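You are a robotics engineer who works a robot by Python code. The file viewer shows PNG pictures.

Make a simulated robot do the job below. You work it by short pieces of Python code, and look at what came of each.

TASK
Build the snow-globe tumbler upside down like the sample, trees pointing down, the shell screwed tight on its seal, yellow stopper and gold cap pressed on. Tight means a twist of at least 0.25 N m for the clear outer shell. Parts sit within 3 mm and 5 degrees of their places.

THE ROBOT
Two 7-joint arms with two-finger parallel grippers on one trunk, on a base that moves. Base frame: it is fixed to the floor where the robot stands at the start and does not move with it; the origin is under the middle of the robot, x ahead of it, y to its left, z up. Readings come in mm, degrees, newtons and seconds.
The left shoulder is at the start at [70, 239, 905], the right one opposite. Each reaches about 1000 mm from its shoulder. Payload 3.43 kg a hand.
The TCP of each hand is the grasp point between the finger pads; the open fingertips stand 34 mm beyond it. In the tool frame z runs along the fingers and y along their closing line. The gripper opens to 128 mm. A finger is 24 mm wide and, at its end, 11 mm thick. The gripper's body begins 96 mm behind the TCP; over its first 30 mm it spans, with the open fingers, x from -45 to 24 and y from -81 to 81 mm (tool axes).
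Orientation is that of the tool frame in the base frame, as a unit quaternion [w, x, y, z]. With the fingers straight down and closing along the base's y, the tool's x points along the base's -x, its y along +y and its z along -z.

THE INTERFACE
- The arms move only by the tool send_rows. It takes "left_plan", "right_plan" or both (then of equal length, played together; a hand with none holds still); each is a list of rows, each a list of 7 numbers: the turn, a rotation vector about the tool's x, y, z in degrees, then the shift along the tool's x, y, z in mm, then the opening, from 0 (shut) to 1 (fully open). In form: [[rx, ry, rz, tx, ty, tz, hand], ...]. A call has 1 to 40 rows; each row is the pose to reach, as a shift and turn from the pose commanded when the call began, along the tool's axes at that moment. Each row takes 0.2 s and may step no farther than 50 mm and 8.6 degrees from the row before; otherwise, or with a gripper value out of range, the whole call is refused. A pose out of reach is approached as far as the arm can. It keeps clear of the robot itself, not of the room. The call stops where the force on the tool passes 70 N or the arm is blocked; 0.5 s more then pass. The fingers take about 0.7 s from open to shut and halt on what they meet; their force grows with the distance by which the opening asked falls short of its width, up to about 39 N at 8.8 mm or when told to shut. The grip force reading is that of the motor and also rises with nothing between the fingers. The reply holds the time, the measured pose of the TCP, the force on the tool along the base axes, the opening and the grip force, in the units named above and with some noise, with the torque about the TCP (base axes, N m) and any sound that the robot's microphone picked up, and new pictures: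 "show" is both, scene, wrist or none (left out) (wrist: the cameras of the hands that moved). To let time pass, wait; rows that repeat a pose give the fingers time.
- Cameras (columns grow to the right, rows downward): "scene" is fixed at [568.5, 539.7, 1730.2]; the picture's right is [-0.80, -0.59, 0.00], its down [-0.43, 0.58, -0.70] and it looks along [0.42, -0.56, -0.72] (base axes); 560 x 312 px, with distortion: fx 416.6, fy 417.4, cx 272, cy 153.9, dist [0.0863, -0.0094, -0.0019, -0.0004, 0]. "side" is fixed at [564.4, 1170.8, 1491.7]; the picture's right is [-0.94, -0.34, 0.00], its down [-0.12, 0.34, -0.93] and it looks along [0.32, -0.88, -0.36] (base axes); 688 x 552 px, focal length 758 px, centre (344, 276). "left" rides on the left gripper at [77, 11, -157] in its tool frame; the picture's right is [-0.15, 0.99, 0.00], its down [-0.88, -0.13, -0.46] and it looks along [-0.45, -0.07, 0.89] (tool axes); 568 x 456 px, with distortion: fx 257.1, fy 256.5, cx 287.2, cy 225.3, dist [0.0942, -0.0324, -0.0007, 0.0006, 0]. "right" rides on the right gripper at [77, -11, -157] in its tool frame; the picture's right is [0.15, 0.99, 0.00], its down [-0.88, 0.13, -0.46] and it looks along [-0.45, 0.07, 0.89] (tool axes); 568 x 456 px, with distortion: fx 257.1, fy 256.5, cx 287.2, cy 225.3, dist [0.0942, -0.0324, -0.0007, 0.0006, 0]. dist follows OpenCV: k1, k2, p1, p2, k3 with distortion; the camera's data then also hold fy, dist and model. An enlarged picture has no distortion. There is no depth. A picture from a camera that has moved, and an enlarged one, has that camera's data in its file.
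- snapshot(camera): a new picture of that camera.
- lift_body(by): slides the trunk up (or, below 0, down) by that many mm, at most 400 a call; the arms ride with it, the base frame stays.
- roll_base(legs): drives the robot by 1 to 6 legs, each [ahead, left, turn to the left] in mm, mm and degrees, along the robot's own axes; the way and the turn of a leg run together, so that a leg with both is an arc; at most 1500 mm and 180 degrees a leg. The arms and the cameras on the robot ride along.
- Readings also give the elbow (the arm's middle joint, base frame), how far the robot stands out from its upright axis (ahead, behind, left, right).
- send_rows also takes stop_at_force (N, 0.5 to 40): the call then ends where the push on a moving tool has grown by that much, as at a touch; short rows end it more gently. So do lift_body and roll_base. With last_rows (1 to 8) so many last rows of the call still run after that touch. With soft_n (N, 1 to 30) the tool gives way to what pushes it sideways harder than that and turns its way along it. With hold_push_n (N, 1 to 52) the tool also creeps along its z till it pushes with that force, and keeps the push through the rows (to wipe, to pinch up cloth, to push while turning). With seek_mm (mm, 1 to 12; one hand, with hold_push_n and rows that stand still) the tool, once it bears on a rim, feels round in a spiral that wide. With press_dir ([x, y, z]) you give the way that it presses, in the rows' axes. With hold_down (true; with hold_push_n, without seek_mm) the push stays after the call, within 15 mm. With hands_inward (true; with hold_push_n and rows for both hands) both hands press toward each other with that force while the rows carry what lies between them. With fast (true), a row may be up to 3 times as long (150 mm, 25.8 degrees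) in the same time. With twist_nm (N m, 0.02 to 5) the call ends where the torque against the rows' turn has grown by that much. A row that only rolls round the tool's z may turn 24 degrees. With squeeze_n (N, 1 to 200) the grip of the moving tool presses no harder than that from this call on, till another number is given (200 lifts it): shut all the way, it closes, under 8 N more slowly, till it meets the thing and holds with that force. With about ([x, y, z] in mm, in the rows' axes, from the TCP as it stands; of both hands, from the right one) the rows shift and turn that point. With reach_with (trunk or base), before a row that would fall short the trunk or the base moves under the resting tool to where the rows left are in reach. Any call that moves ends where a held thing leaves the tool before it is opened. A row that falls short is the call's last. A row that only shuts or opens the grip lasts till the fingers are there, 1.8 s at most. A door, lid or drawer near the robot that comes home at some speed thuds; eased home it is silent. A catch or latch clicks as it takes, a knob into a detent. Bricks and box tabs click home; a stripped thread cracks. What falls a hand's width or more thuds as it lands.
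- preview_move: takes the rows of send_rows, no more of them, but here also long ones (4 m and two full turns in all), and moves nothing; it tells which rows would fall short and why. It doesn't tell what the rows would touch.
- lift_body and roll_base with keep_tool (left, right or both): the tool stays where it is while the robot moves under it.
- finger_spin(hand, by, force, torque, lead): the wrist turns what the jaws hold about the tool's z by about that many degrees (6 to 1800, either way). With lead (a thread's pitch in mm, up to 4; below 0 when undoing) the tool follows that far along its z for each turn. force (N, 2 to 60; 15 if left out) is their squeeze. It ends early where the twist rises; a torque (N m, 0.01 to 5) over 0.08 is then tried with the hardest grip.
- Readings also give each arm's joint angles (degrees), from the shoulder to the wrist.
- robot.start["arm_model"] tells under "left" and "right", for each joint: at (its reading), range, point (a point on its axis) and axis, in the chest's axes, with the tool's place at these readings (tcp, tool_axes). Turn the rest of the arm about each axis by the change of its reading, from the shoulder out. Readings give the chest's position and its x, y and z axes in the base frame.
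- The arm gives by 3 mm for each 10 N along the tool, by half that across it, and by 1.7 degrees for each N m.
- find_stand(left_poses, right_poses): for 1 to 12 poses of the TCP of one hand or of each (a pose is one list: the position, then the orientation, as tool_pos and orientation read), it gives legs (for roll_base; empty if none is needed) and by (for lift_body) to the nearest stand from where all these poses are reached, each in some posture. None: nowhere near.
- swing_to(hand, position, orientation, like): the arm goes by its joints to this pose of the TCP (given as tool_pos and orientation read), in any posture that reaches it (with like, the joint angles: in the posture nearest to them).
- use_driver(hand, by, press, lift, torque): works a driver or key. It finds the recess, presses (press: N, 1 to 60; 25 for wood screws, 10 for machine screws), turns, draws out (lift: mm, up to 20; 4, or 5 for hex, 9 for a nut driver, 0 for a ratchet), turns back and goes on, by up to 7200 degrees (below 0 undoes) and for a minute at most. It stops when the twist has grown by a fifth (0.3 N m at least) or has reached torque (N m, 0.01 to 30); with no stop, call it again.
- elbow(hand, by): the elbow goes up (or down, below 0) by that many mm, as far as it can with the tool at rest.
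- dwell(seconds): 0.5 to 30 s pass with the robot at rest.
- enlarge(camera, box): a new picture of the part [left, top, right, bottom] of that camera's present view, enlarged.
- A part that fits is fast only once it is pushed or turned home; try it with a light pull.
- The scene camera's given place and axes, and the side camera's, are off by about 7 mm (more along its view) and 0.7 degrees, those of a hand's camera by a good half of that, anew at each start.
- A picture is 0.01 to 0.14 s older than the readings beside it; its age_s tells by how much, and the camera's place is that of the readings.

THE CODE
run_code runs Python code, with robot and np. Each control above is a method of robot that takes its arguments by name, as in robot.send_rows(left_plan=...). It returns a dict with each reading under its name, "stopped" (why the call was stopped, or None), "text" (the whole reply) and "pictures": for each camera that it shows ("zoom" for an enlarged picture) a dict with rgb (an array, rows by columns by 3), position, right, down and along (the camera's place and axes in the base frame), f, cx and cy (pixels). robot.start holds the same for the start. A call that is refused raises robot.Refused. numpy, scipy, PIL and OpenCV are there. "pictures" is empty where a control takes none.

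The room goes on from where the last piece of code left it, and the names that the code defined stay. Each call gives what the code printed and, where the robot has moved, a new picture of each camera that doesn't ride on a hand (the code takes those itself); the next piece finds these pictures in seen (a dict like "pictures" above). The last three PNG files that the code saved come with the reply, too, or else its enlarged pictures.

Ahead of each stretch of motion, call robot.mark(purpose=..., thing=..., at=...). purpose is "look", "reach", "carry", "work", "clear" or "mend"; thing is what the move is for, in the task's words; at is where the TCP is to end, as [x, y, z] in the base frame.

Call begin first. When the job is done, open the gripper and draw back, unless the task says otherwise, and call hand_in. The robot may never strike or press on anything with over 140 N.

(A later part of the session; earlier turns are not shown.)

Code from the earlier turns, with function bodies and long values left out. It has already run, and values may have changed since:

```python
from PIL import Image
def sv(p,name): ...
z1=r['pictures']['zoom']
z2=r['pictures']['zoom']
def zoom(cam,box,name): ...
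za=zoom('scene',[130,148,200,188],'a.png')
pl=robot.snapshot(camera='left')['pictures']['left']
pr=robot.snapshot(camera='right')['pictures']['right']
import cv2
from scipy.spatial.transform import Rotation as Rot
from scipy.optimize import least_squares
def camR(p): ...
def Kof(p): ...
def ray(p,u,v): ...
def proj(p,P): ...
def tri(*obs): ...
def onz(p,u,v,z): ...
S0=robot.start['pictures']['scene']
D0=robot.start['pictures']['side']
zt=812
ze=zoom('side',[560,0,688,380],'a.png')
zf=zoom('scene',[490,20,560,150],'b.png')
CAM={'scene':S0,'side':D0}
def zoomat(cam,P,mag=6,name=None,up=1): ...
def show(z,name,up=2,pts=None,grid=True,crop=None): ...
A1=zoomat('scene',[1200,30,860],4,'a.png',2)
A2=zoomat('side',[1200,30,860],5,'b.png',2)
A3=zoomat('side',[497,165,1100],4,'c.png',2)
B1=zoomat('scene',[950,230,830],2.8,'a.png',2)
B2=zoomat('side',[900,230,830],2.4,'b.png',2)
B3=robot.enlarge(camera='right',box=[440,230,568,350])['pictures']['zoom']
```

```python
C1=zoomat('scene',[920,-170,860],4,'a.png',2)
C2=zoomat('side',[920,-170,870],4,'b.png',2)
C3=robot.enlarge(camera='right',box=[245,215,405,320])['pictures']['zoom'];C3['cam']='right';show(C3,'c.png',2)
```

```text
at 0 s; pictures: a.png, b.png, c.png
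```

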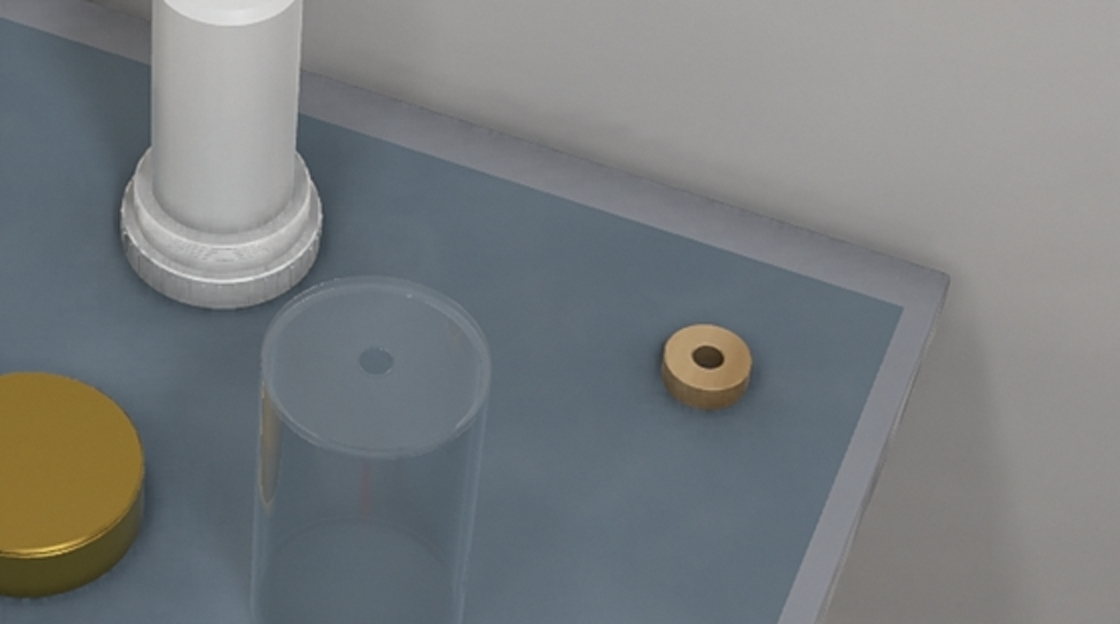

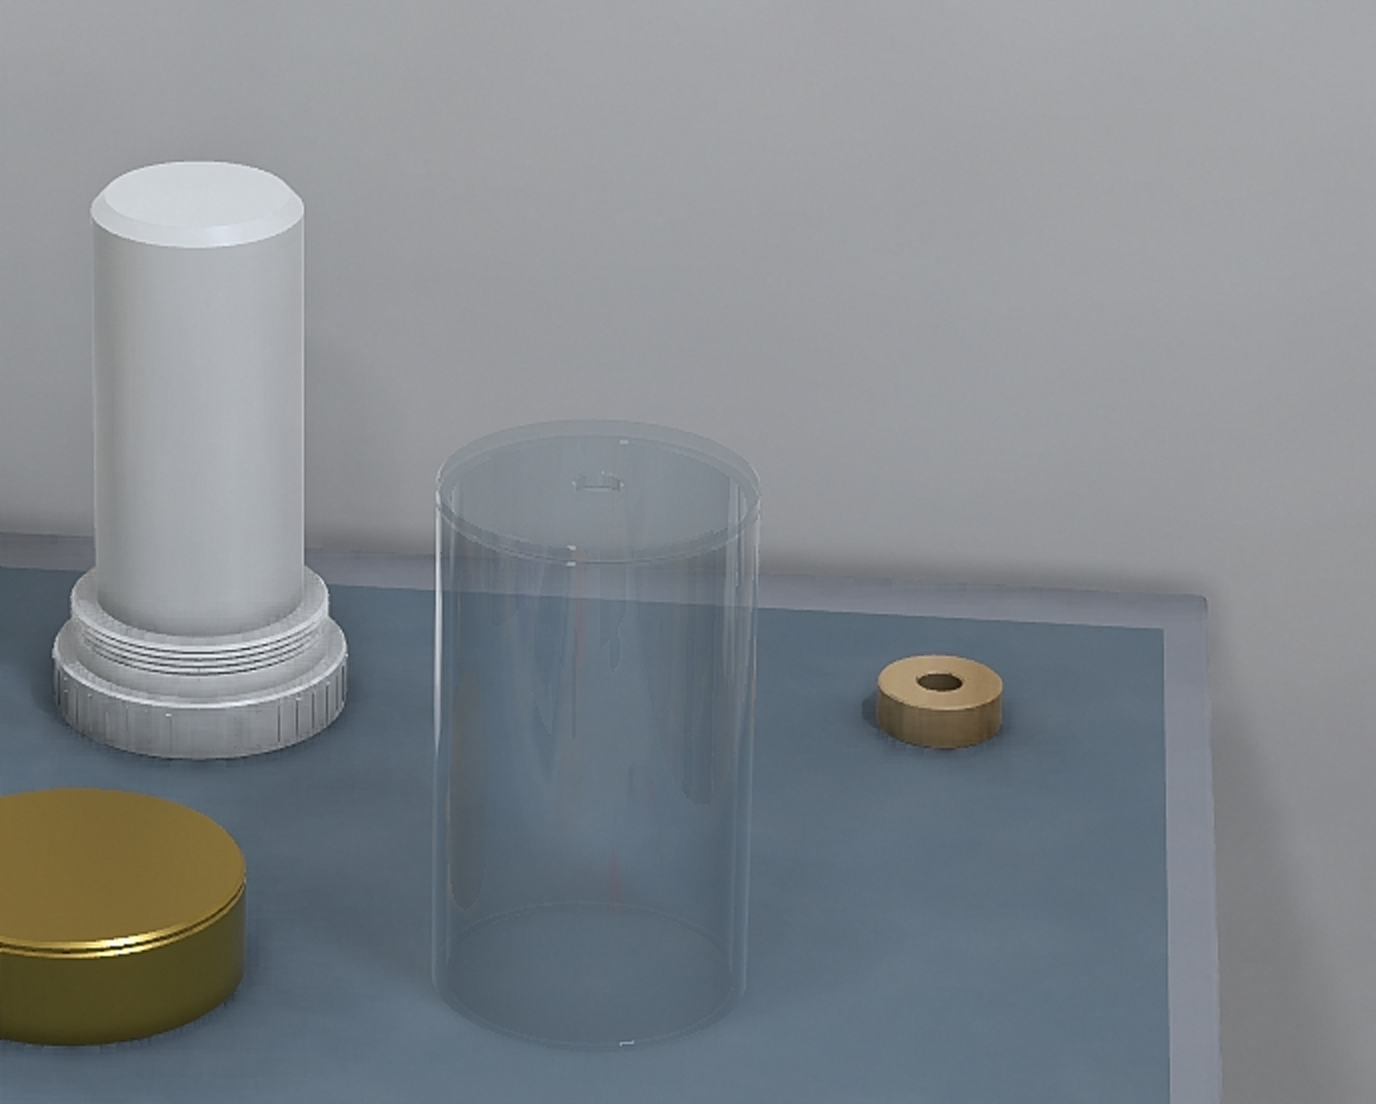

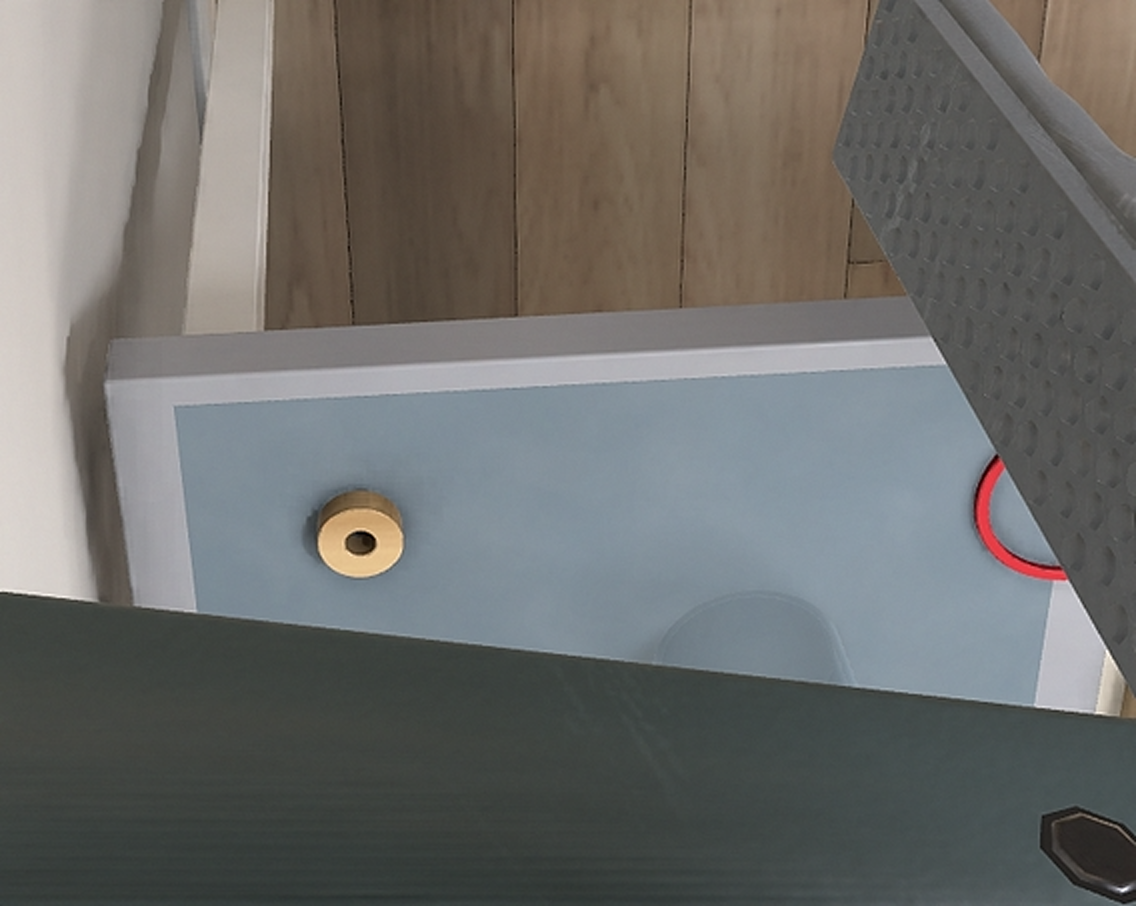

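```python
def q2R(q): return Rot.from_quat([q[1],q[2],q[3],q[0]]).as_matrix()
def R2q(R):
    q=Rot.from_matrix(R).as_quat();return [float(q[3]),float(q[0]),float(q[1]),float(q[2])]
COR={c:np.zeros(6) for c in ('scene','side','left','right')}
def cor(p,C=None):
    c=(C or COR)[p['cam']];R=camR(p);q=dict(p)
    U,_,Vt=np.linalg.svd(R);R=U@Vt
    q['position']=np.array(p['position'])+R.T@c[:3]
    R2=Rot.from_rotvec(np.radians(c[3:])).as_matrix()@R
    q['right'],q['down'],q['along']=R2;return q
def pj(p,P):
    c=(np.atleast_2d(P)-p['position'])@camR(p).T
    if p.get('dist') is not None: return proj(p,P)
    return np.c_[c[:,0]/c[:,2]*p['f']+p['cx'],c[:,1]/c[:,2]*p.get('fy',p['f'])+p['cy']]
zf['cam']='scene';S0['cam']='scene';D0['cam']='side';pr['cam']='right';pl['cam']='left'
OBS=[]
def ob(n,p,U,V,up=2,s=1.0,off=(0,0)): OBS.append((n,p,(U+.5)/up-.5+off[0],(V+.5)/up-.5+off[1],s))
for n,L in dict(wood=[(C1,707,357),(C2,939,681),(C3,361,542),(B2,1118,44)],
 matFR=[(C1,903,307),(C2,1163,629),(C3,174,406)],
 shellhole=[(C1,376,359),(C2,598,481)],
 pu1=[(B1,437,179),(B2,310,381)],pu2=[(B1,256,443),(B2,204,616)],bl1=[(B1,649,224),(B2,596,380)],bl2=[(B1,486,497),(B2,524,612)],
 te1=[(B1,190,553),(B2,167,718)],te2=[(B2,29,1042),(B3,815,871)],pi2=[(B2,381,1060),(B3,890,695)],
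 sn1=[(B1,683,471),(B2,759,542)],sn2=[(B2,696,832),(B3,674,570)],nu1=[(B1,621,582),(B2,738,634)],nu2=[(B2,720,718),(B3,520,579)],
 bo2=[(B2,1038,995),(B3,818,297)],po1=[(A2,544,991),(B1,284,62)],po2=[(A2,511,1045),(B1,261,92)],po3=[(A2,169,317),(A1,142,299)],po4=[(A2,105,566),(A1,56,482)],
 la1=[(A1,622,275),(A2,853,508)],la2=[(A1,770,84),(A2,989,283)],la3=[(A1,633,349),(A2,863,696)],la4=[(A1,777,158),(A2,997,458)],
 tree=[(A1,533,94),(A2,642,207)],stop=[(B1,453,70),(A2,958,1036)],pocorner=[(B1,384,62),(A2,749,1077)]).items():
    for p,U,V in L: ob(n,p,U,V)
KN=[] # known points (fingertips)
def toolpt(r,h,v): return np.array(r[h+'_tool_pos'])+q2R(r[h+'_orientation'])@np.array(v,float)
KN.append((toolpt(robot.start,'left',[0,75,34]),A3,1092/2-.25,1058/2-.25,2.0))
KN.append((toolpt(robot.start,'right',[0,75,34]),zf,472,289,2.0))
EQ=[('pu1','pu2',2),('bl1','bl2',2),('te1','te2',2),('sn1','sn2',2),('la1','la2',2),('la3','la4',2),('la1','la3',0),('la1','la3',1),('la2','la4',0),('la2','la4',1)]
PT={}
def BA():
    global COR
    names=sorted({o[0] for o in OBS});cams=list(COR)
    for n in names:
        if n not in PT: PT[n]=tri(*[(cor(p),u,v) for m,p,u,v,s in OBS if m==n])[0]
    x0=np.r_[np.concatenate([COR[c] for c in cams]),np.concatenate([PT[n] for n in names])]
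    def un(x): return {c:x[6*i:6*i+6] for i,c in enumerate(cams)},{n:x[24+3*i:27+3*i] for i,n in enumerate(names)}
    def f(x):
        C,P=un(x);r=[];cc={}
        for n,p,u,v,s in OBS:
            if id(p) not in cc: cc[id(p)]=cor(p,C)
            r+=list((pj(cc[id(p)],P[n])[0]-[u,v])/s)
        for X,p,u,v,smm in KN:
            q=cor(p,C);r+=list((pj(q,X)[0]-[u,v])/q['f']*np.linalg.norm(X-q['position'])/smm)
        for a,b,k in EQ: r.append((P[a][k]-P[b][k])/0.2)
        for c in cams:
            s=np.array([5,5,9,.5,.5,.5]) if c in('scene','side') else np.array([2.5,2.5,3.5,.3,.3,.3])
            r+=list(C[c]/s)
        return np.array(r)
    so=least_squares(f,x0,loss='soft_l1');C,P=un(so.x);COR.update(C);PT.update(P)
    r=so.fun;n=len(OBS)
    print('rms',np.sqrt(np.mean(r[:2*n]**2)).round(2),'worst',[(OBS[i][0],OBS[i][1]['cam'],r[2*i:2*i+2].round(1)) for i in np.argsort(-np.abs(r[:2*n]).reshape(-1,2).max(1))[:3]])
    print('known',r[2*n:2*n+2*len(KN)].round(1))
    for c in cams: print(c,COR[c].round(2))
BA()
np.set_printoptions(suppress=True,precision=2,linewidth=160)
for n in PT: print(n,PT[n])
```

```text
rms 0.21 worst [('la2', 'side', array([-0.1, -1. ])), ('la1', 'side', array([-0.4,  0.6])), ('la3', 'scene', array([ 0.6, -0.3]))]
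known [ 0.3 -0.  -0.5  0.1]
scene [  0.17  -1.88 -10.17   0.17  -0.14   0.3 ]
side [-0.04  5.66  4.29  0.    0.5  -0.19]
left [ 0. -0. -0. -0.  0. -0.]
right [ 0.46  0.35  1.5  -0.01  0.06  0.  ]
bl1 [984.76 125.72 818.89]
bl2 [954.09 266.69 818.9 ]
bo2 [758.17 367.76 803.09]
la1 [1196.24   -1.54  849.87]
la2 [1218.8  -107.58  849.82]
la3 [1196.25   -1.51  809.72]
la4 [1218.83 -107.58  809.73]
matFR [ 838.86 -302.42  796.96]
nu1 [883.42 262.9  824.7 ]
nu2 [873.95 305.82 824.8 ]
pi2 [909.85 472.06 820.95]
po1 [1168.37  170.43  841.17]
po2 [1164.43  188.85  841.29]
po3 [1237.39  160.81  953.44]
po4 [1214.38  220.22  937.69]
pocorner [1155.33  124.92  802.08]
pu1 [1076.44  167.15  823.04]
pu2 [1046.02  308.04  823.04]
shellhole [927.16 -65.22 924.87]
sn1 [894.31 210.93 823.92]
sn2 [862.66 358.11 823.92]
stop [1119.96  112.05  810.26]
te1 [1033.3   357.18  820.92]
te2 [1001.02  497.46  820.92]
tree [1246.34  -16.49  899.85]
wood [ 881.74 -226.39  808.66]
at 0 s; pictures: none, as the robot has not moved
```

```python
CAM={'scene':cor(S0),'side':cor(D0)}
E1=zoomat('side',[1060,-170,865],6,'a.png',2)
E2=zoomat('scene',[1060,-170,865],5.5,'b.png',2)
E3=zoomat('side',[1255,-45,940],6,'c.png',2)
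```

```text
at 0 s; pictures: a.png, b.png, c.png
```

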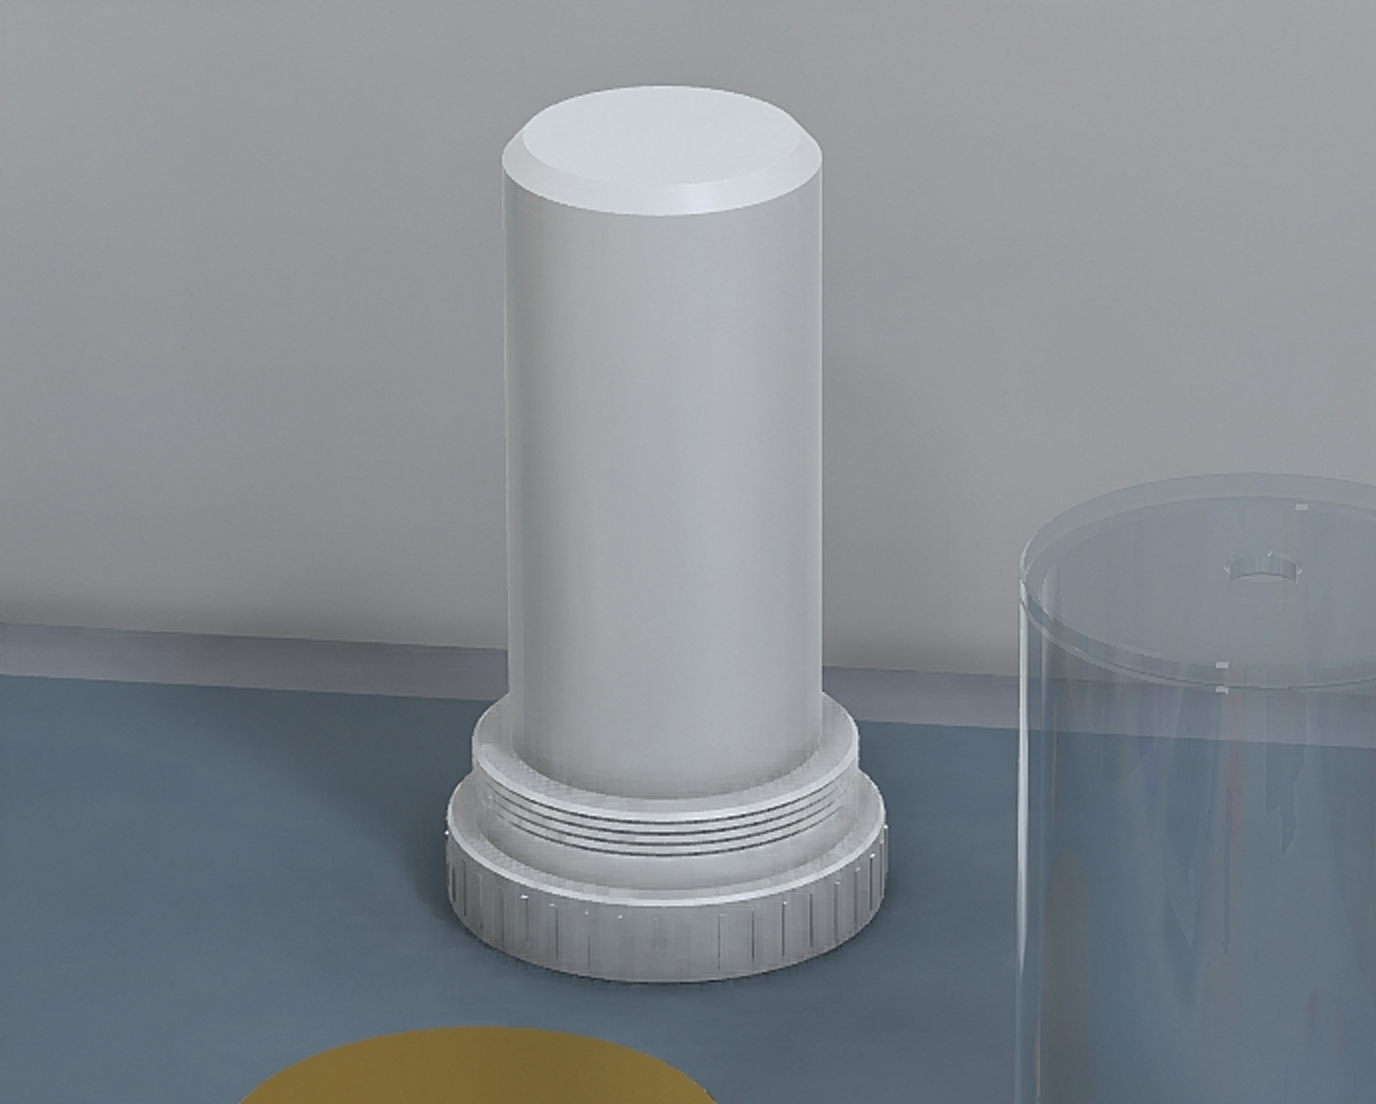

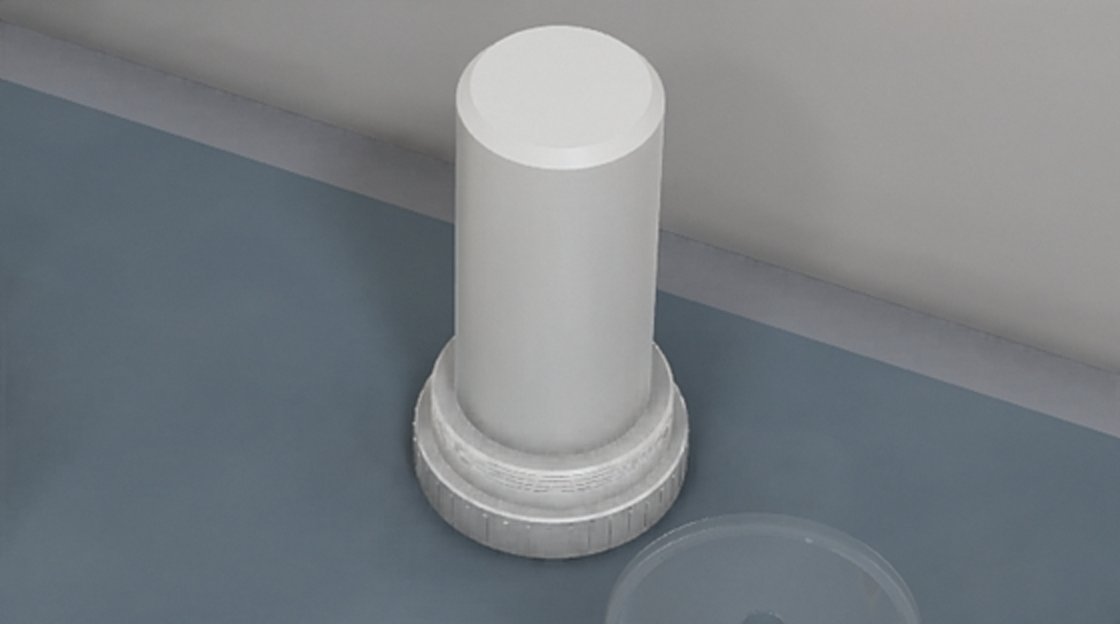

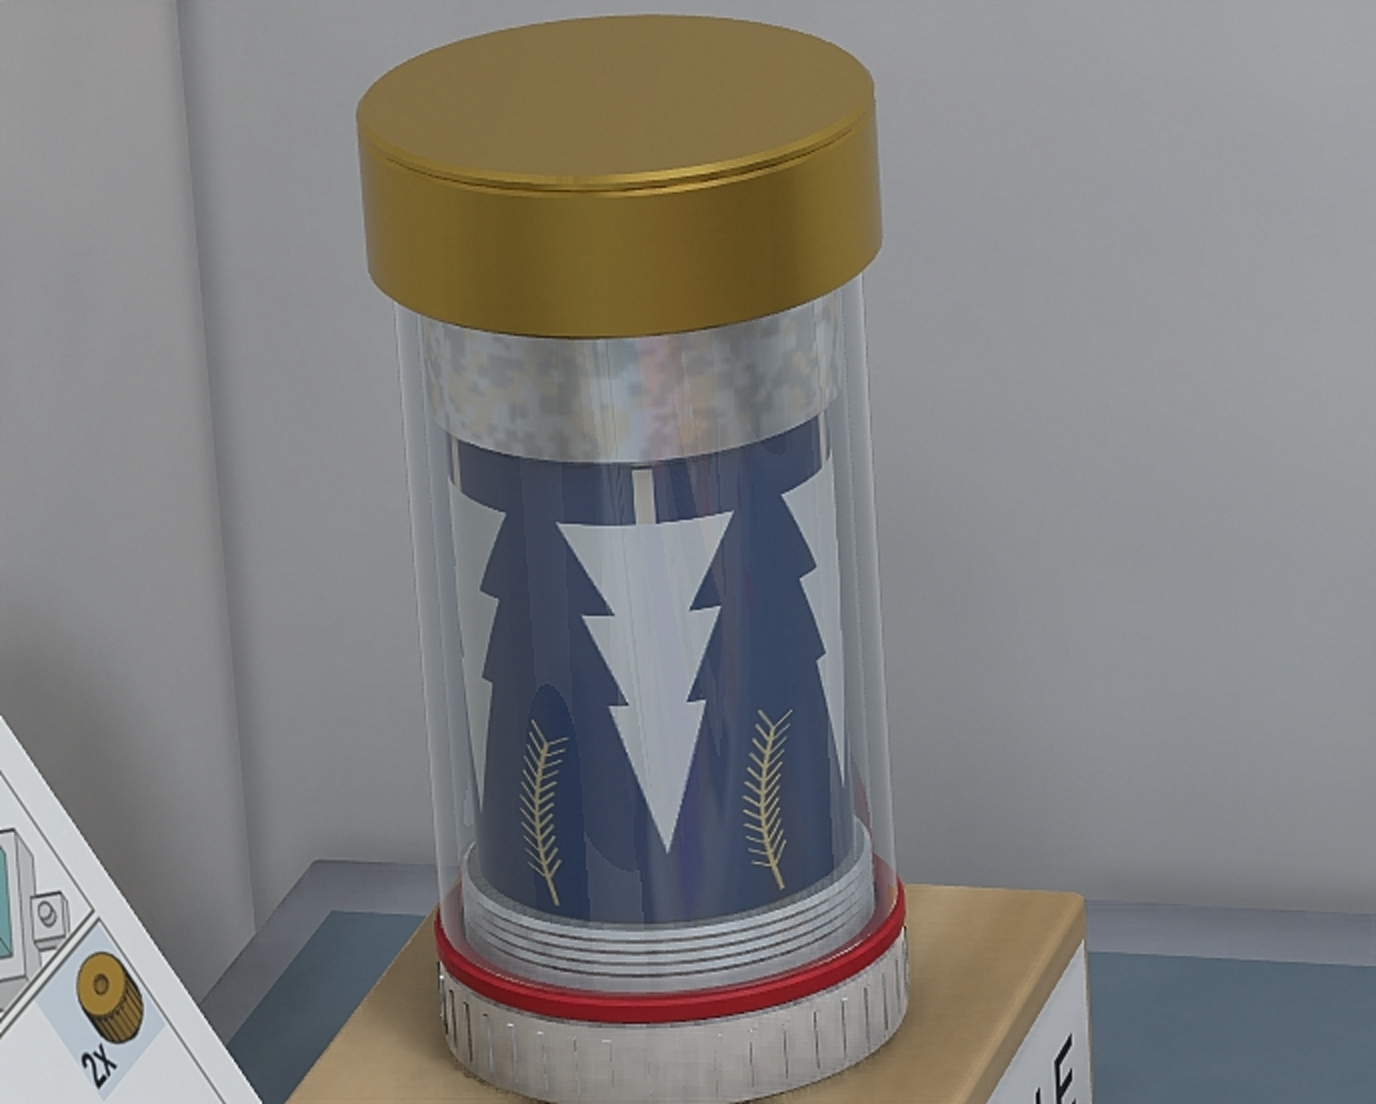

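```python
def rays(p,uv):
    uv=np.atleast_2d(np.array(uv,float))
    if p.get('dist') is not None: xy=cv2.undistortPoints(uv.reshape(-1,1,2),Kof(p),np.array(p['dist'],float)).reshape(-1,2)
    else: xy=np.c_[(uv[:,0]-p['cx'])/p['f'],(uv[:,1]-p['cy'])/p.get('fy',p['f'])]
    d=np.c_[xy,np.ones(len(xy))]@camR(p);return d/np.linalg.norm(d,axis=1)[:,None]
def cres(p,uv,c,r,n=np.array([0,0,1.])):
    def rho(uv):
        d=rays(p,uv);o=p['position'];X=o+d*(((c-o)@n)/(d@n))[:,None];return np.linalg.norm(X-c,axis=1)
    a=rho(uv);g=np.hypot(rho(uv+[.1,0])-a,rho(uv+[0,.1])-a)/.1;return (a-r)/g
def sres(p,uv,c,r,n=np.array([0,0,1.])):
    d=rays(p,uv);m=np.cross(d,n);m/=np.linalg.norm(m,axis=1)[:,None]
    return (np.abs(m@(c-p['position']))-r)*p['f']/((c-p['position'])@p['along'])
def U(L,up=2,off=(0,0)): return (np.array(L,float)+.5)/up-.5+np.array(off)
def fitobj(obs,init,fix={},verbose=True):
    ks=[k for k in init if k not in fix]
    ob_=[(cor(p),uv,zk,rk) for p,uv,zk,rk in obs]
    def f(x):
        V={**dict(zip(ks,x)),**fix};r=[]
        for p,uv,zk,rk in ob_:
            if zk is None: r+=list(sres(p,uv,np.array([V['x'],V['y'],880.]),V[rk]))
            else: r+=list(cres(p,uv,np.array([V['x'],V['y'],V[zk]]),V[rk]))
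        return np.array(r)
    so=least_squares(f,[init[k] for k in ks],loss='soft_l1');V={**{k:round(float(v),2) for k,v in zip(ks,so.x)},**fix}
    if verbose: print(V,'rms',np.sqrt(np.mean(so.fun**2)).round(2))
    return V
O={};I={}
O['cup']=[(E1,U([(662,85),(521,135),(803,135),(662,185)]),'zt','rt'),(E1,U([(502,160),(822,158),(662,215)]),'zc','rc'),
 (E1,U([(509,660),(821,660),(504,250),(822,250)]),None,'rc'),(E1,U([(666,799)]),'zn','rc'),(E1,U([(472,748),(859,745)]),None,'rn'),
 (E1,U([(447,818),(886,815),(666,903)]),'zf','rf'),(E1,U([(666,983)]),'z0','rf'),
 (E2,U([(560,25),(469,86),(653,86),(560,148)]),'zt','rt'),(E2,U([(456,100),(666,100),(560,169)]),'zc','rc'),(E2,U([(456,300),(656,300)]),None,'rc'),
 (E2,U([(415,425),(688,428),(551,522)]),'zf','rf'),(E2,U([(551,559)]),'z0','rf')]
I['cup']=dict(x=1060,y=-170,zt=937,rt=22,zc=933,rc=25,zn=825,rn=31,zf=810,rf=35,z0=797)
O['shell']=[(C2,U([(598,419),(436,480),(762,485),(598,548)]),'zt','r'),(C2,U([(590,1053)]),'z0','r'),(C2,U([(432,950),(748,950),(434,600),(759,600)]),None,'r'),
 (C1,U([(374,276),(261,358),(492,362)]),'zt','r'),(C1,U([(251,590),(466,600)]),None,'r'),(B1,U([(990,104)]),'z0','r')]
I['shell']=dict(x=927,y=-65,zt=925,z0=797,r=35)
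O['cap']=[(A1,U([(1004,383),(886,478)]),'zt','r'),(A1,U([(1002,607)]),'z0','r'),(C1,U([(146,465),(30,372)]),'zt','r'),(C2,U([(75,788),(247,870)]),'zt','r'),(C2,U([(72,1046)]),'z0','r'),(B2,U([(495,160),(702,160)]),'zt','r')]
I['cap']=dict(x=1045,y=-30,zt=825,z0=797,r=39)
O['ring']=[(A1,U([(484,374),(382,455),(574,440),(470,520)]),'zt','r'),(A1,U([(478,557)]),'z0','r'),(A1,U([(398,452),(558,440),(484,387),(472,505)]),'zt','ri'),
 (A2,U([(668,728),(830,805),(660,897)]),'zt','r'),(A2,U([(800,808),(660,880),(668,744)]),'zt','ri'),(A2,U([(720,993),(800,958)]),'z0','r')]
I['ring']=dict(x=1198,y=70,zt=818,z0=797,r=30,ri=26)
O['sleeve']=[(A1,U([(226,178),(303,232),(165,198),(240,296),(280,274)]),'zt','r'),(A1,U([(324,310),(334,355)]),None,'r'),(A1,U([(320,415),(333,397)]),'z0','r'),(A1,U([(293,232),(222,292),(226,186)]),'zt','ri')]
I['sleeve']=dict(x=1310,y=80,zt=875,z0=797,r=28,ri=26)
O['seal']=[(B2,U([(981,381),(1195,382),(1088,326)]),'zt','r'),(B2,U([(1088,443)]),'z0','r'),(B2,U([(994,381),(1182,383),(1088,429)]),'zt','ri'),(B1,U([(1044,217),(959,288)]),'zt','r'),(B1,U([(1046,370)]),'z0','r'),(C3,U([(975,512),(1058,580),(1000,558)]),'zt','r')]
I['seal']=dict(x=826,y=36,zt=800,z0=797,r=35,ri=32)
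O['sample']=[(E3,U([(640,14),(356,112),(875,95)]),'zt','rcap'),(E3,U([(610,337),(368,262),(882,240)]),'zcb','rcap'),(E3,U([(405,450),(872,450),(435,860),(896,840)]),None,'rs'),
 (E3,U([(625,463),(432,408),(840,385)]),'zrb','rr'),(E3,U([(462,640),(840,620)]),None,'rsl'),(E3,U([(650,922)]),'zsb','rsl'),(E3,U([(650,1022),(437,945),(907,915)]),'zseal','rse'),
 (A2,U([(640,423),(457,355),(845,335)]),'z0','rf'),(A1,U([(560,192)]),'z0','rf'),(A1,U([(556,163),(459,100),(668,85)]),'zseal','rse')]
I['sample']=dict(x=1258,y=-45,zt=1020,rcap=39,zcb=995,rs=35,zrb=965,rr=30,rsl=28,zsb=890,zseal=875,rse=35,z0=860,rf=35)
M={}
for k in O:
    print(k);M[k]=fitobj(O[k],I[k],{'z0':797} if k=='sleeve' else {})
print('matBR',onz(cor(A2),*U([(361,256)])[0],797),'tabBR',onz(cor(A2),*U([(346,213)])[0],797),'matFL',onz(cor(B2),*U([(1257,394)])[0],797),'tabFR',onz(cor(C2),*U([(1207,596)])[0],797))
F1=zoomat('side',[1120,112,805],6);show(F1,'a.png',5,crop=(264,196,424,356))
```

```text
cup
{'x': 1067.08, 'y': -177.44, 'zt': 937.9, 'rt': 23.79, 'zc': 933.82, 'rc': 27.04, 'zn': 826.81, 'rn': 33.57, 'zf': 812.47, 'rf': 38.24, 'z0': 797.37} rms 0.3
shell
{'x': 927.07, 'y': -65.36, 'zt': 924.51, 'z0': 796.27, 'r': 37.44} rms 0.5
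cap
{'x': 1044.29, 'y': -29.33, 'zt': 822.85, 'z0': 797.3, 'r': 41.13} rms 0.47
ring
{'x': 1202.6, 'y': 71.7, 'zt': 820.12, 'z0': 798.54, 'r': 33.46, 'ri': 27.61} rms 0.52
sleeve
{'x': 1304.9, 'y': 87.51, 'zt': 875.0, 'r': 30.01, 'ri': 26.42, 'z0': 797} rms 0.36
seal
{'x': 827.78, 'y': 37.28, 'zt': 800.76, 'z0': 797.83, 'r': 38.52, 'ri': 34.07} rms 0.41
sample
{'x': 1261.8, 'y': -43.47, 'zt': 1018.33, 'rcap': 41.05, 'zcb': 992.23, 'rs': 37.46, 'zrb': 967.84, 'rr': 32.73, 'rsl': 30.56, 'zsb': 887.42, 'zseal': 873.18, 'rse': 38.54, 'z0': 857.2, 'rf': 38.34} rms 0.45
matBR [1412.4 -179.3  797. ] tabBR [1428.1 -199.4  797. ] matFL [769.   20.5 797. ] tabFR [ 831.9 -327.1  797. ]
at 0 s; pictures: a.png
```

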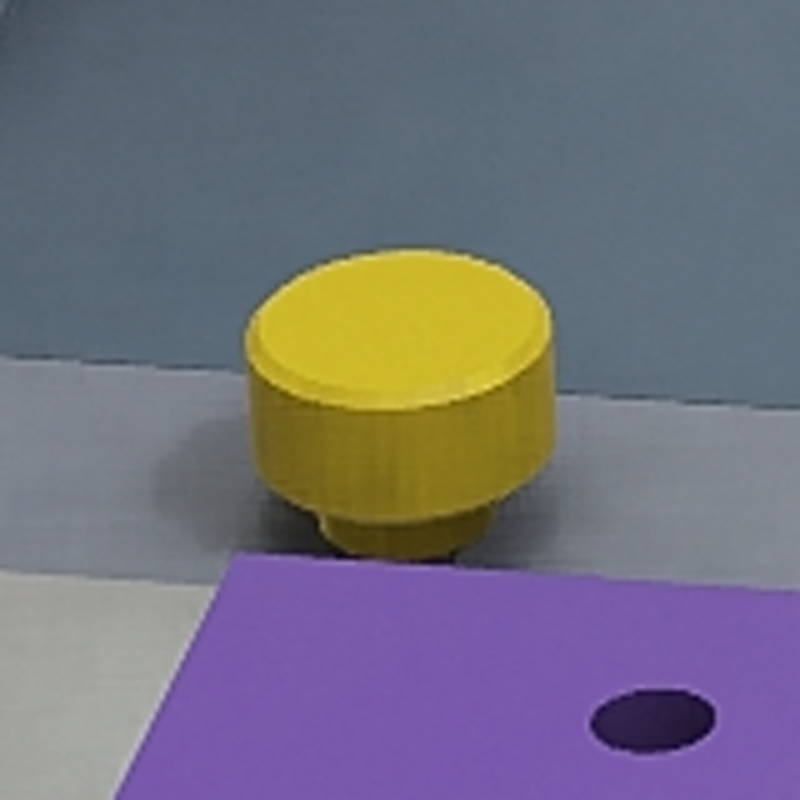

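```python
def intool(p,r,h):
    R=q2R(r[h+'_orientation']);q=dict(p);q['position']=R.T@(np.array(p['position'])-np.array(r[h+'_tool_pos']))
    for k in('right','down','along'): q[k]=R.T@np.array(p[k])
    return q
tr=intool(pr,robot.start,'right');tl=intool(pl,robot.start,'left')
print(tr['position'],camR(tr));print(tl['position'],camR(tl))
def onax(p,u,v,ax,val):
    o,d=ray(p,u,v);return (o+d*(val-o[ax])/d[ax]).round(1)
for n,(u,v) in dict(railL=(150,541),railR=(1000,632),railL2=(20,662),railR2=(1110,750),bodyL=(0,680),bodyR=(1135,800)).items():
    print(n,onax(tr,u/2,v/2,0,24))
for n,(u,v) in dict(tipL=(407,353),tipR=(740,402),carL=(42,570),carR=(1045,660)).items():
    print(n,onax(tr,u/2,v/2,0,12))
ze['cam']='side'
t=intool(cor(ze),robot.start,'right')
for n,(u,v) in dict(boxbot=(601,133),boxtop=(603,102),cable=(612,87),disc=(616,72),discR=(676,72),wristL=(614,15),wristbot=(635,45),bodyR=(666,110),railR=(662,140)).items():
    print(n,onax(t,u,v,1,0))
G1=zoomat('side',[522,-300,1340],3.5,'a.png',2)
G2=zoomat('scene',[500,165,1250],3,'b.png',2)
print('poster top',tri((cor(S0),358/3-.33,375/3-.33),(cor(D0),143,251)))
```

```text
[  78.3  -13.  -159.7] [[ 0.15  0.99  0.  ]
 [-0.88  0.13 -0.45]
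 [-0.45  0.07  0.89]]
[  78.48   10.74 -156.82] [[-0.15  0.99 -0.  ]
 [-0.88 -0.13 -0.46]
 [-0.45 -0.07  0.89]]
railL [ 24.  -65.6 -97.9]
railR [ 24.   63.5 -96.1]
railL2 [  24.   -64.1 -118.5]
railR2 [  24.    62.9 -115.4]
bodyL [  24.   -64.1 -120.8]
bodyR [  24.    60.  -121.8]
tipL [ 12.  -68.4  35.5]
tipR [12.  63.4 33.6]
carL [ 12.  -86.4 -93.2]
carR [ 12.   84.2 -88.1]
boxbot [-44.5   0.  -95.9]
boxtop [ -46.7    0.  -132.8]
cable [ -38.7    0.  -150.6]
disc [ -36.3    0.  -168.1]
discR [  30.1    0.  -169.6]
wristL [ -46.7    0.  -232.7]
wristbot [ -19.1    0.  -199.3]
bodyR [  25.3    0.  -125.8]
railR [ 25.7   0.  -90.5]
poster top (array([1300.9,  157.4, 1063.5]), [0.8, 0.8])
at 0 s; pictures: a.png, b.png
```

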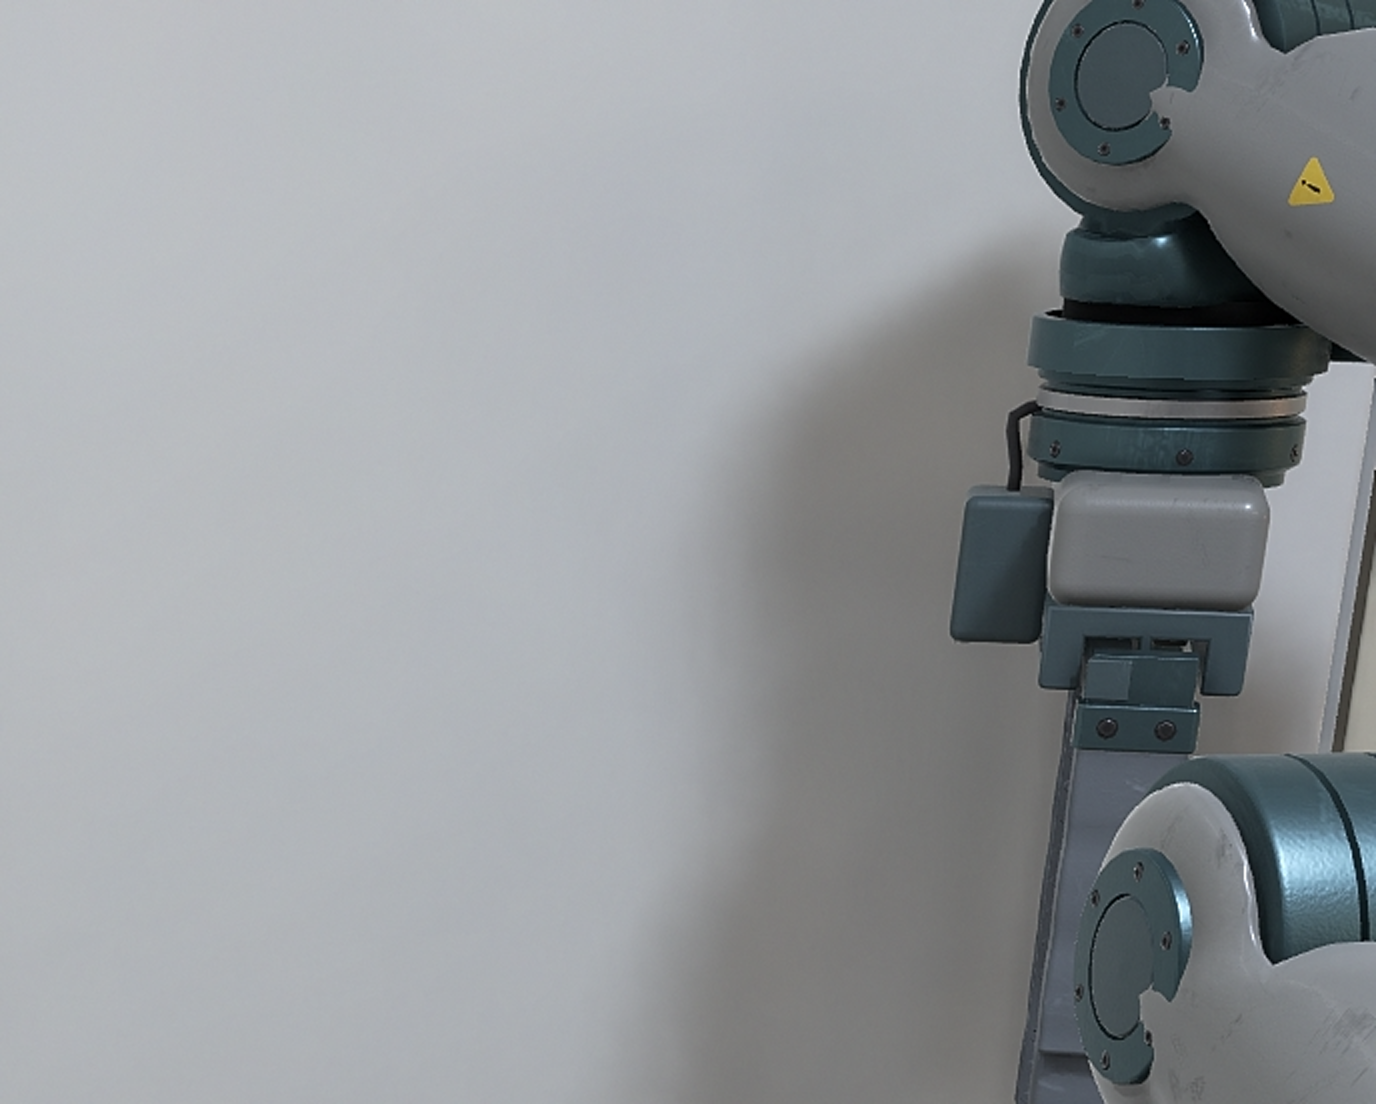

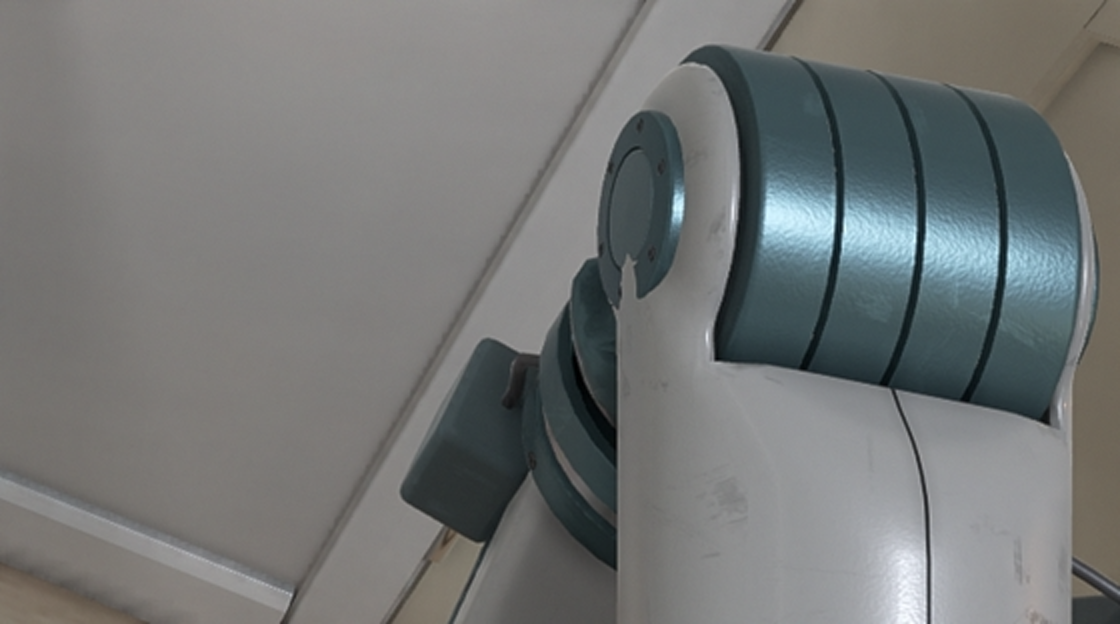

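```python
AM=robot.start['arm_model']
def fk(h,q):
    m=AM[h];R=np.eye(3);t=np.zeros(3);pts=[];axs=[]
    for i in range(7):
        p=np.array(m['point'][i]);a=np.array(m['axis'][i]);a=a/np.linalg.norm(a)
        pts.append(R@p+t);axs.append(R@a)
        Ri=cv2.Rodrigues(a*np.radians(q[i]-m['at'][i]))[0]
        t=R@(p-Ri@p)+t;R=R@Ri
    return R@np.array(m['tcp'])+t,R@np.array(m['tool_axes']).T,np.array(pts),np.array(axs)
TH=np.radians(12.09);T0=np.array([831.9,-327.1,797.]);RT=Rot.from_euler('z',TH).as_matrix()
def T(a,b,h): return T0+RT@np.array([a,b,h],float)
def toT(P): return (np.array(P)-T0)@RT
def sbox(P,lo,hi):
    lo=np.array(lo,float);hi=np.array(hi,float);q=np.abs(P-(lo+hi)/2)-(hi-lo)/2
    return np.linalg.norm(np.maximum(q,0),axis=1)+np.minimum(q.max(1),0)
def scyl(P,a,b,r,h0,h1):
    q=np.c_[np.hypot(P[:,0]-a,P[:,1]-b)-r,np.abs(P[:,2]-(h0+h1)/2)-(h1-h0)/2]
    return np.linalg.norm(np.maximum(q,0),axis=1)+np.minimum(q.max(1),0)
def sposter(P):
    u=np.array([149,0,261.5]);L=np.linalg.norm(u);u/=L;n=np.array([u[2],0,-u[0]]);Q=P-[411,374.5,5]
    return sbox(np.c_[Q@u,Q[:,1],Q@n],[0,0,0],[L,900,6])
OBST=dict(poster=sposter,sample=lambda P:scyl(P,479.8,187.3,41,60,221),block=lambda P:sbox(P,[424,127,0],[535,248,60]),back=lambda P:618-P[:,0],wall=lambda P:P[:,1]+10,
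  table=lambda P:sbox(P,[0,0,-60],[610,1400,0]),mold=lambda P:sbox(P,[150,405,0],[400,850,45]),pins=lambda P:sbox(P,[35,500,0],[115,700,70]))
def boxpts(lo,hi,s=8):
    g=[np.linspace(l,h,max(2,int(np.ceil((h-l)/s))+1)) for l,h in zip(lo,hi)];X=np.stack(np.meshgrid(*g),-1).reshape(-1,3)
    return X[((X==lo)|(X==hi)).any(1)]
def handpts(h,w):
    L=[boxpts([-25,-65,-140],[25,65,-96]),boxpts([-46,-22,-135],[-24,22,-96])]
    for s in(1,-1):
        for (z0,z1,t,hw) in((0,34,11,12),(-80,0,15,13),(-100,-80,19,14)):
            y=sorted([s*w/2,s*(w/2+t)]);L.append(boxpts([-hw,y[0],z0],[hw,y[1],z1]))
    th=np.linspace(0,2*np.pi,24)
    for z,r in((-145,35),(-170,38),(-200,42),(-236,52),(-265,42)): L.append(np.c_[r*np.cos(th),r*np.sin(th),z+0*th])
    c=tl if h=='left' else tr
    L.append(c['position']+boxpts([-24,-24,-28],[24,24,3])@camR(c))
    return np.vstack(L)
def clear(h,P,R,w,extra={},HP=None):
    X=toT((handpts(h,w) if HP is None else HP)@R.T+P);return {k:round(float(f(X).min()),1) for k,f in {**OBST,**extra}.items()}
RD=np.diag([-1.,1,-1])
def ori(yaw,tilt=0):  # yaw against the table; tilt>0: fingers lean forward, wrist toward the camera side
    return RT@Rot.from_euler('z',yaw,degrees=True).as_matrix()@Rot.from_euler('y',-tilt,degrees=True).as_matrix()@RD
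for h in('left','right'):
    HP=handpts(h,76);res=[]
    for yaw in range(-180,180,10):
        for tilt in range(-40,45,5):
            R=ori(yaw,tilt);P=T(549.3,306.3,68)-R[:,2]*22
            c=clear(h,P,R,76,HP=HP);res.append((min(c.values()),yaw,tilt,c['poster'],c['sample'],c['back']))
    res.sort(reverse=True);print(h);[print(x) for x in res[:8]];[print(x) for x in [x for x in res if x[2]==0][:4]]
print(robot.preview_move(right_plan=[[0,0,0,0,0,300,1]]))
```

```text
left
(12.7, 30, 15, 15.6, 12.7, 31.5)
(10.3, 0, 40, 11.3, 13.0, 51.8)
(10.3, -180, -40, 11.3, 13.0, 51.8)
(9.9, -30, 0, 10.7, 31.9, 14.5)
(9.8, 30, 10, 9.8, 15.4, 32.2)
(9.6, -110, -15, 10.3, 9.6, 9.8)
(9.5, -50, 5, 15.3, 31.1, 9.5)
(7.8, -40, 5, 7.8, 30.4, 15.7)
(9.9, -30, 0, 10.7, 31.9, 14.5)
(7.8, -40, 0, 19.8, 29.9, 7.8)
(3.7, 90, 0, 22.2, 12.2, 3.7)
(3.2, 10, 0, 3.2, 34.6, 16.7)
right
(11.7, -120, -15, 11.8, 11.7, 15.6)
(11.1, -150, -15, 11.1, 12.7, 13.0)
(10.3, 0, 40, 11.3, 13.0, 51.8)
(10.3, -180, -40, 11.3, 13.0, 51.8)
(9.9, -30, 0, 10.7, 31.9, 14.5)
(9.6, -110, -15, 13.7, 9.6, 9.8)
(9.5, -50, 5, 15.3, 31.1, 9.5)
(7.8, -40, 5, 7.8, 30.4, 15.7)
(9.9, -30, 0, 10.7, 31.9, 14.5)
(7.8, -40, 0, 19.8, 29.9, 7.8)
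(3.7, 90, 0, 22.2, 27.6, 3.7)
(3.2, 10, 0, 3.2, 28.9, 16.7)
{'stopped': None, 'text': "right hand would fall short: row 1 (row 1: the arm would meet the robot's body; short by 130.0 mm and 0.0 degrees; another posture of the arm reaches the last pose; with reach_with the robot looks for a place from which the rows are in reach)", 'right hand would fall short': "row 1 (row 1: the arm would meet the robot's body; short by 130.0 mm and 0.0 degrees; another posture of the arm reaches the last pose; with reach_with the robot looks for a place from which the rows are in reach)", 'pictures': {}}
at 0 s; pictures: scene, side
```

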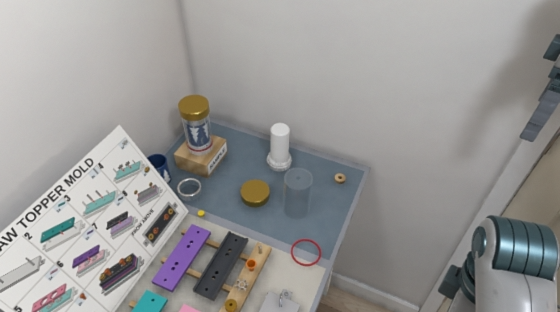

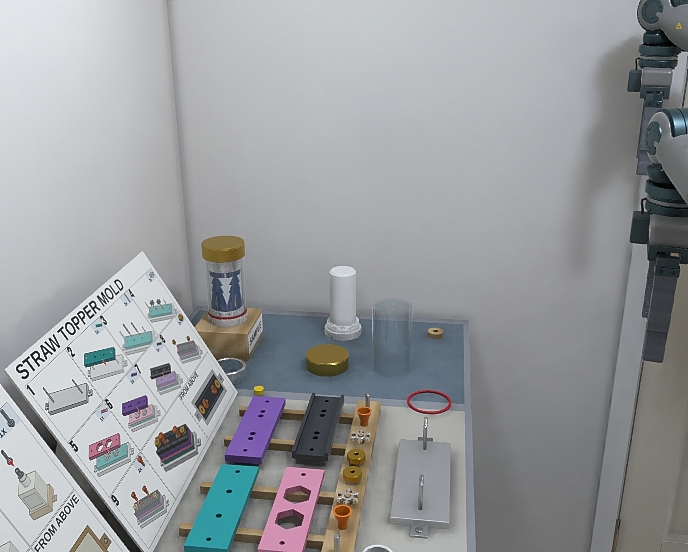

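```python
HP=handpts('left',78);res=[]
ringO={'ring':lambda P:scyl(P,446,312,33,0,22)}
for base in(0,180):
  for yaw in range(-30,21,5):
    for tilt in range(30,75,5):
        R=ori(yaw,tilt)@Rot.from_euler('z',base,degrees=True).as_matrix();P=T(549.3,306.3,66)-R[:,2]*20
        c=clear('left',P,R,78,ringO,HP=HP);res.append((min(c.values()),base,yaw,tilt,c['poster'],c['sample'],c['block'],c['ring'],c['table']))
res.sort(reverse=True);[print(x) for x in res[:12]]
def chest(a,b,hd,z):
    P=T(a,b,0);P[2]=z;R=RT@Rot.from_euler('z',hd,degrees=True).as_matrix();return P+R@[5,0,0],R
def ik(h,q0,P,R,ch,it=60,w=0.0):
    q=np.array(q0,float);Pc=ch[1].T@(P-ch[0]);Rc=ch[1].T@R;rg=np.array(AM[h]['range'])
    for _ in range(it):
        p,r,pts,ax=fk(h,q);e=np.r_[(Pc-p)/300,Rot.from_matrix(Rc@r.T).as_rotvec()]
        if np.linalg.norm(e)<1e-4: break
        J=np.vstack([np.cross(ax,p-pts).T/300,ax.T]);dq=J.T@np.linalg.solve(J@J.T+1e-3*np.eye(6),e)
        dq*=min(1,.3/np.abs(dq).max());q=np.clip(q+np.degrees(dq),rg[:,0],rg[:,1])
    return q,float(np.linalg.norm(e))
def armT(h,q,ch):
    p,r,pts,ax=fk(h,q);return toT(np.vstack([pts[[1,3,5]],p])@ch[1].T+ch[0])
def allik(h,P,R,ch,n=60):
    rg=np.array(AM[h]['range']);out=[];rs=np.random.RandomState(0)
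    for _ in range(n):
        q,e=ik(h,rs.uniform(rg[:,0],rg[:,1]),P,R,ch)
        if e<1e-3: out.append(q)
    return sorted(out,key=lambda q:(q[5]>0,armT(h,q,ch)[1,2]))
FL=Rot.from_euler('z',180,degrees=True).as_matrix()
ch=chest(-290,550,-42,1286)
for nm,R in(('cam up',ori(-8,60)@FL),):
    print(nm)
    for q in allik('right',T(261,97,95)-20*R[:,2],R,ch)[::2]: print(q.round(0),armT('right',q,ch)[1].round(0))
print(robot.find_stand(left_poses=[list(T(261,97,150))+R2q(ori(0)),list(T(446,312,40))+R2q(ori(0))],right_poses=[list(T(245,97,30))+R2q(ori(-8,60)@FL)])['text'])
```

```text
(8.9, 180, 0, 40, 10.2, 13.0, 8.9, 74.3, 47.6)
(8.9, 0, 0, 40, 10.2, 13.0, 8.9, 74.3, 47.6)
(8.6, 180, 0, 45, 10.6, 13.0, 8.6, 72.6, 47.6)
(8.6, 0, 0, 45, 10.6, 13.0, 8.6, 72.6, 47.6)
(8.5, 180, 0, 50, 11.8, 13.1, 8.5, 70.6, 47.8)
(8.5, 0, 0, 50, 11.8, 13.1, 8.5, 70.6, 47.8)
(8.1, 180, 0, 55, 13.2, 14.1, 8.1, 67.9, 48.1)
(8.1, 0, 0, 55, 13.2, 14.1, 8.1, 67.9, 48.1)
(6.5, 180, 5, 55, 19.8, 6.5, 7.2, 65.4, 48.1)
(6.5, 180, 5, 50, 19.2, 6.5, 8.8, 67.9, 47.8)
(6.5, 180, 5, 45, 17.2, 6.5, 9.5, 69.8, 47.6)
(6.5, 180, 5, 40, 15.4, 6.5, 9.6, 71.6, 47.6)
cam up
[ 20.   0. -24.  99.  17. -58. 172.] [-259.  217.   97.]
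[  25.   10.  -36.   99.   17.  -54. -172.] [-279.  147.  116.]
[  25.   10.  -36.   99.   17.  -54. -172.] [-279.  147.  116.]
[ 15. -23.   2.  99.  13. -65. 140.] [-184.  356.  118.]
[ 15. -23.   2.  99.  13. -65. 140.] [-184.  356.  118.]
[  31.   16.  -46.   99.   16.  -51. -160.] [-285.   98.  142.]
[  42.   23.  -64.   99.   13.  -47. -140.] [-282.   31.  197.]
[  52.   26.  -79.   99.    9.  -45. -123.] [-267.   -8.  249.]
[  66.   26. -100.   99.    3.  -43. -100.] [-234.  -39.  326.]
[  78.   23. -117.   99.   -3.  -43.  -79.] [-195.  -43.  394.]
[  93.   10. -143.   99.  -12.  -46.  -45.] [-119.   -4.  490.]
[  26.   10.  -37.   99. -163.   54.    9.] [-280.  143.  118.]
legs: [[450.0, -75.0, 0.0], [0.0, 0.0, -30.0]]
by: 0.0
at 0 s; pictures: scene, side
```

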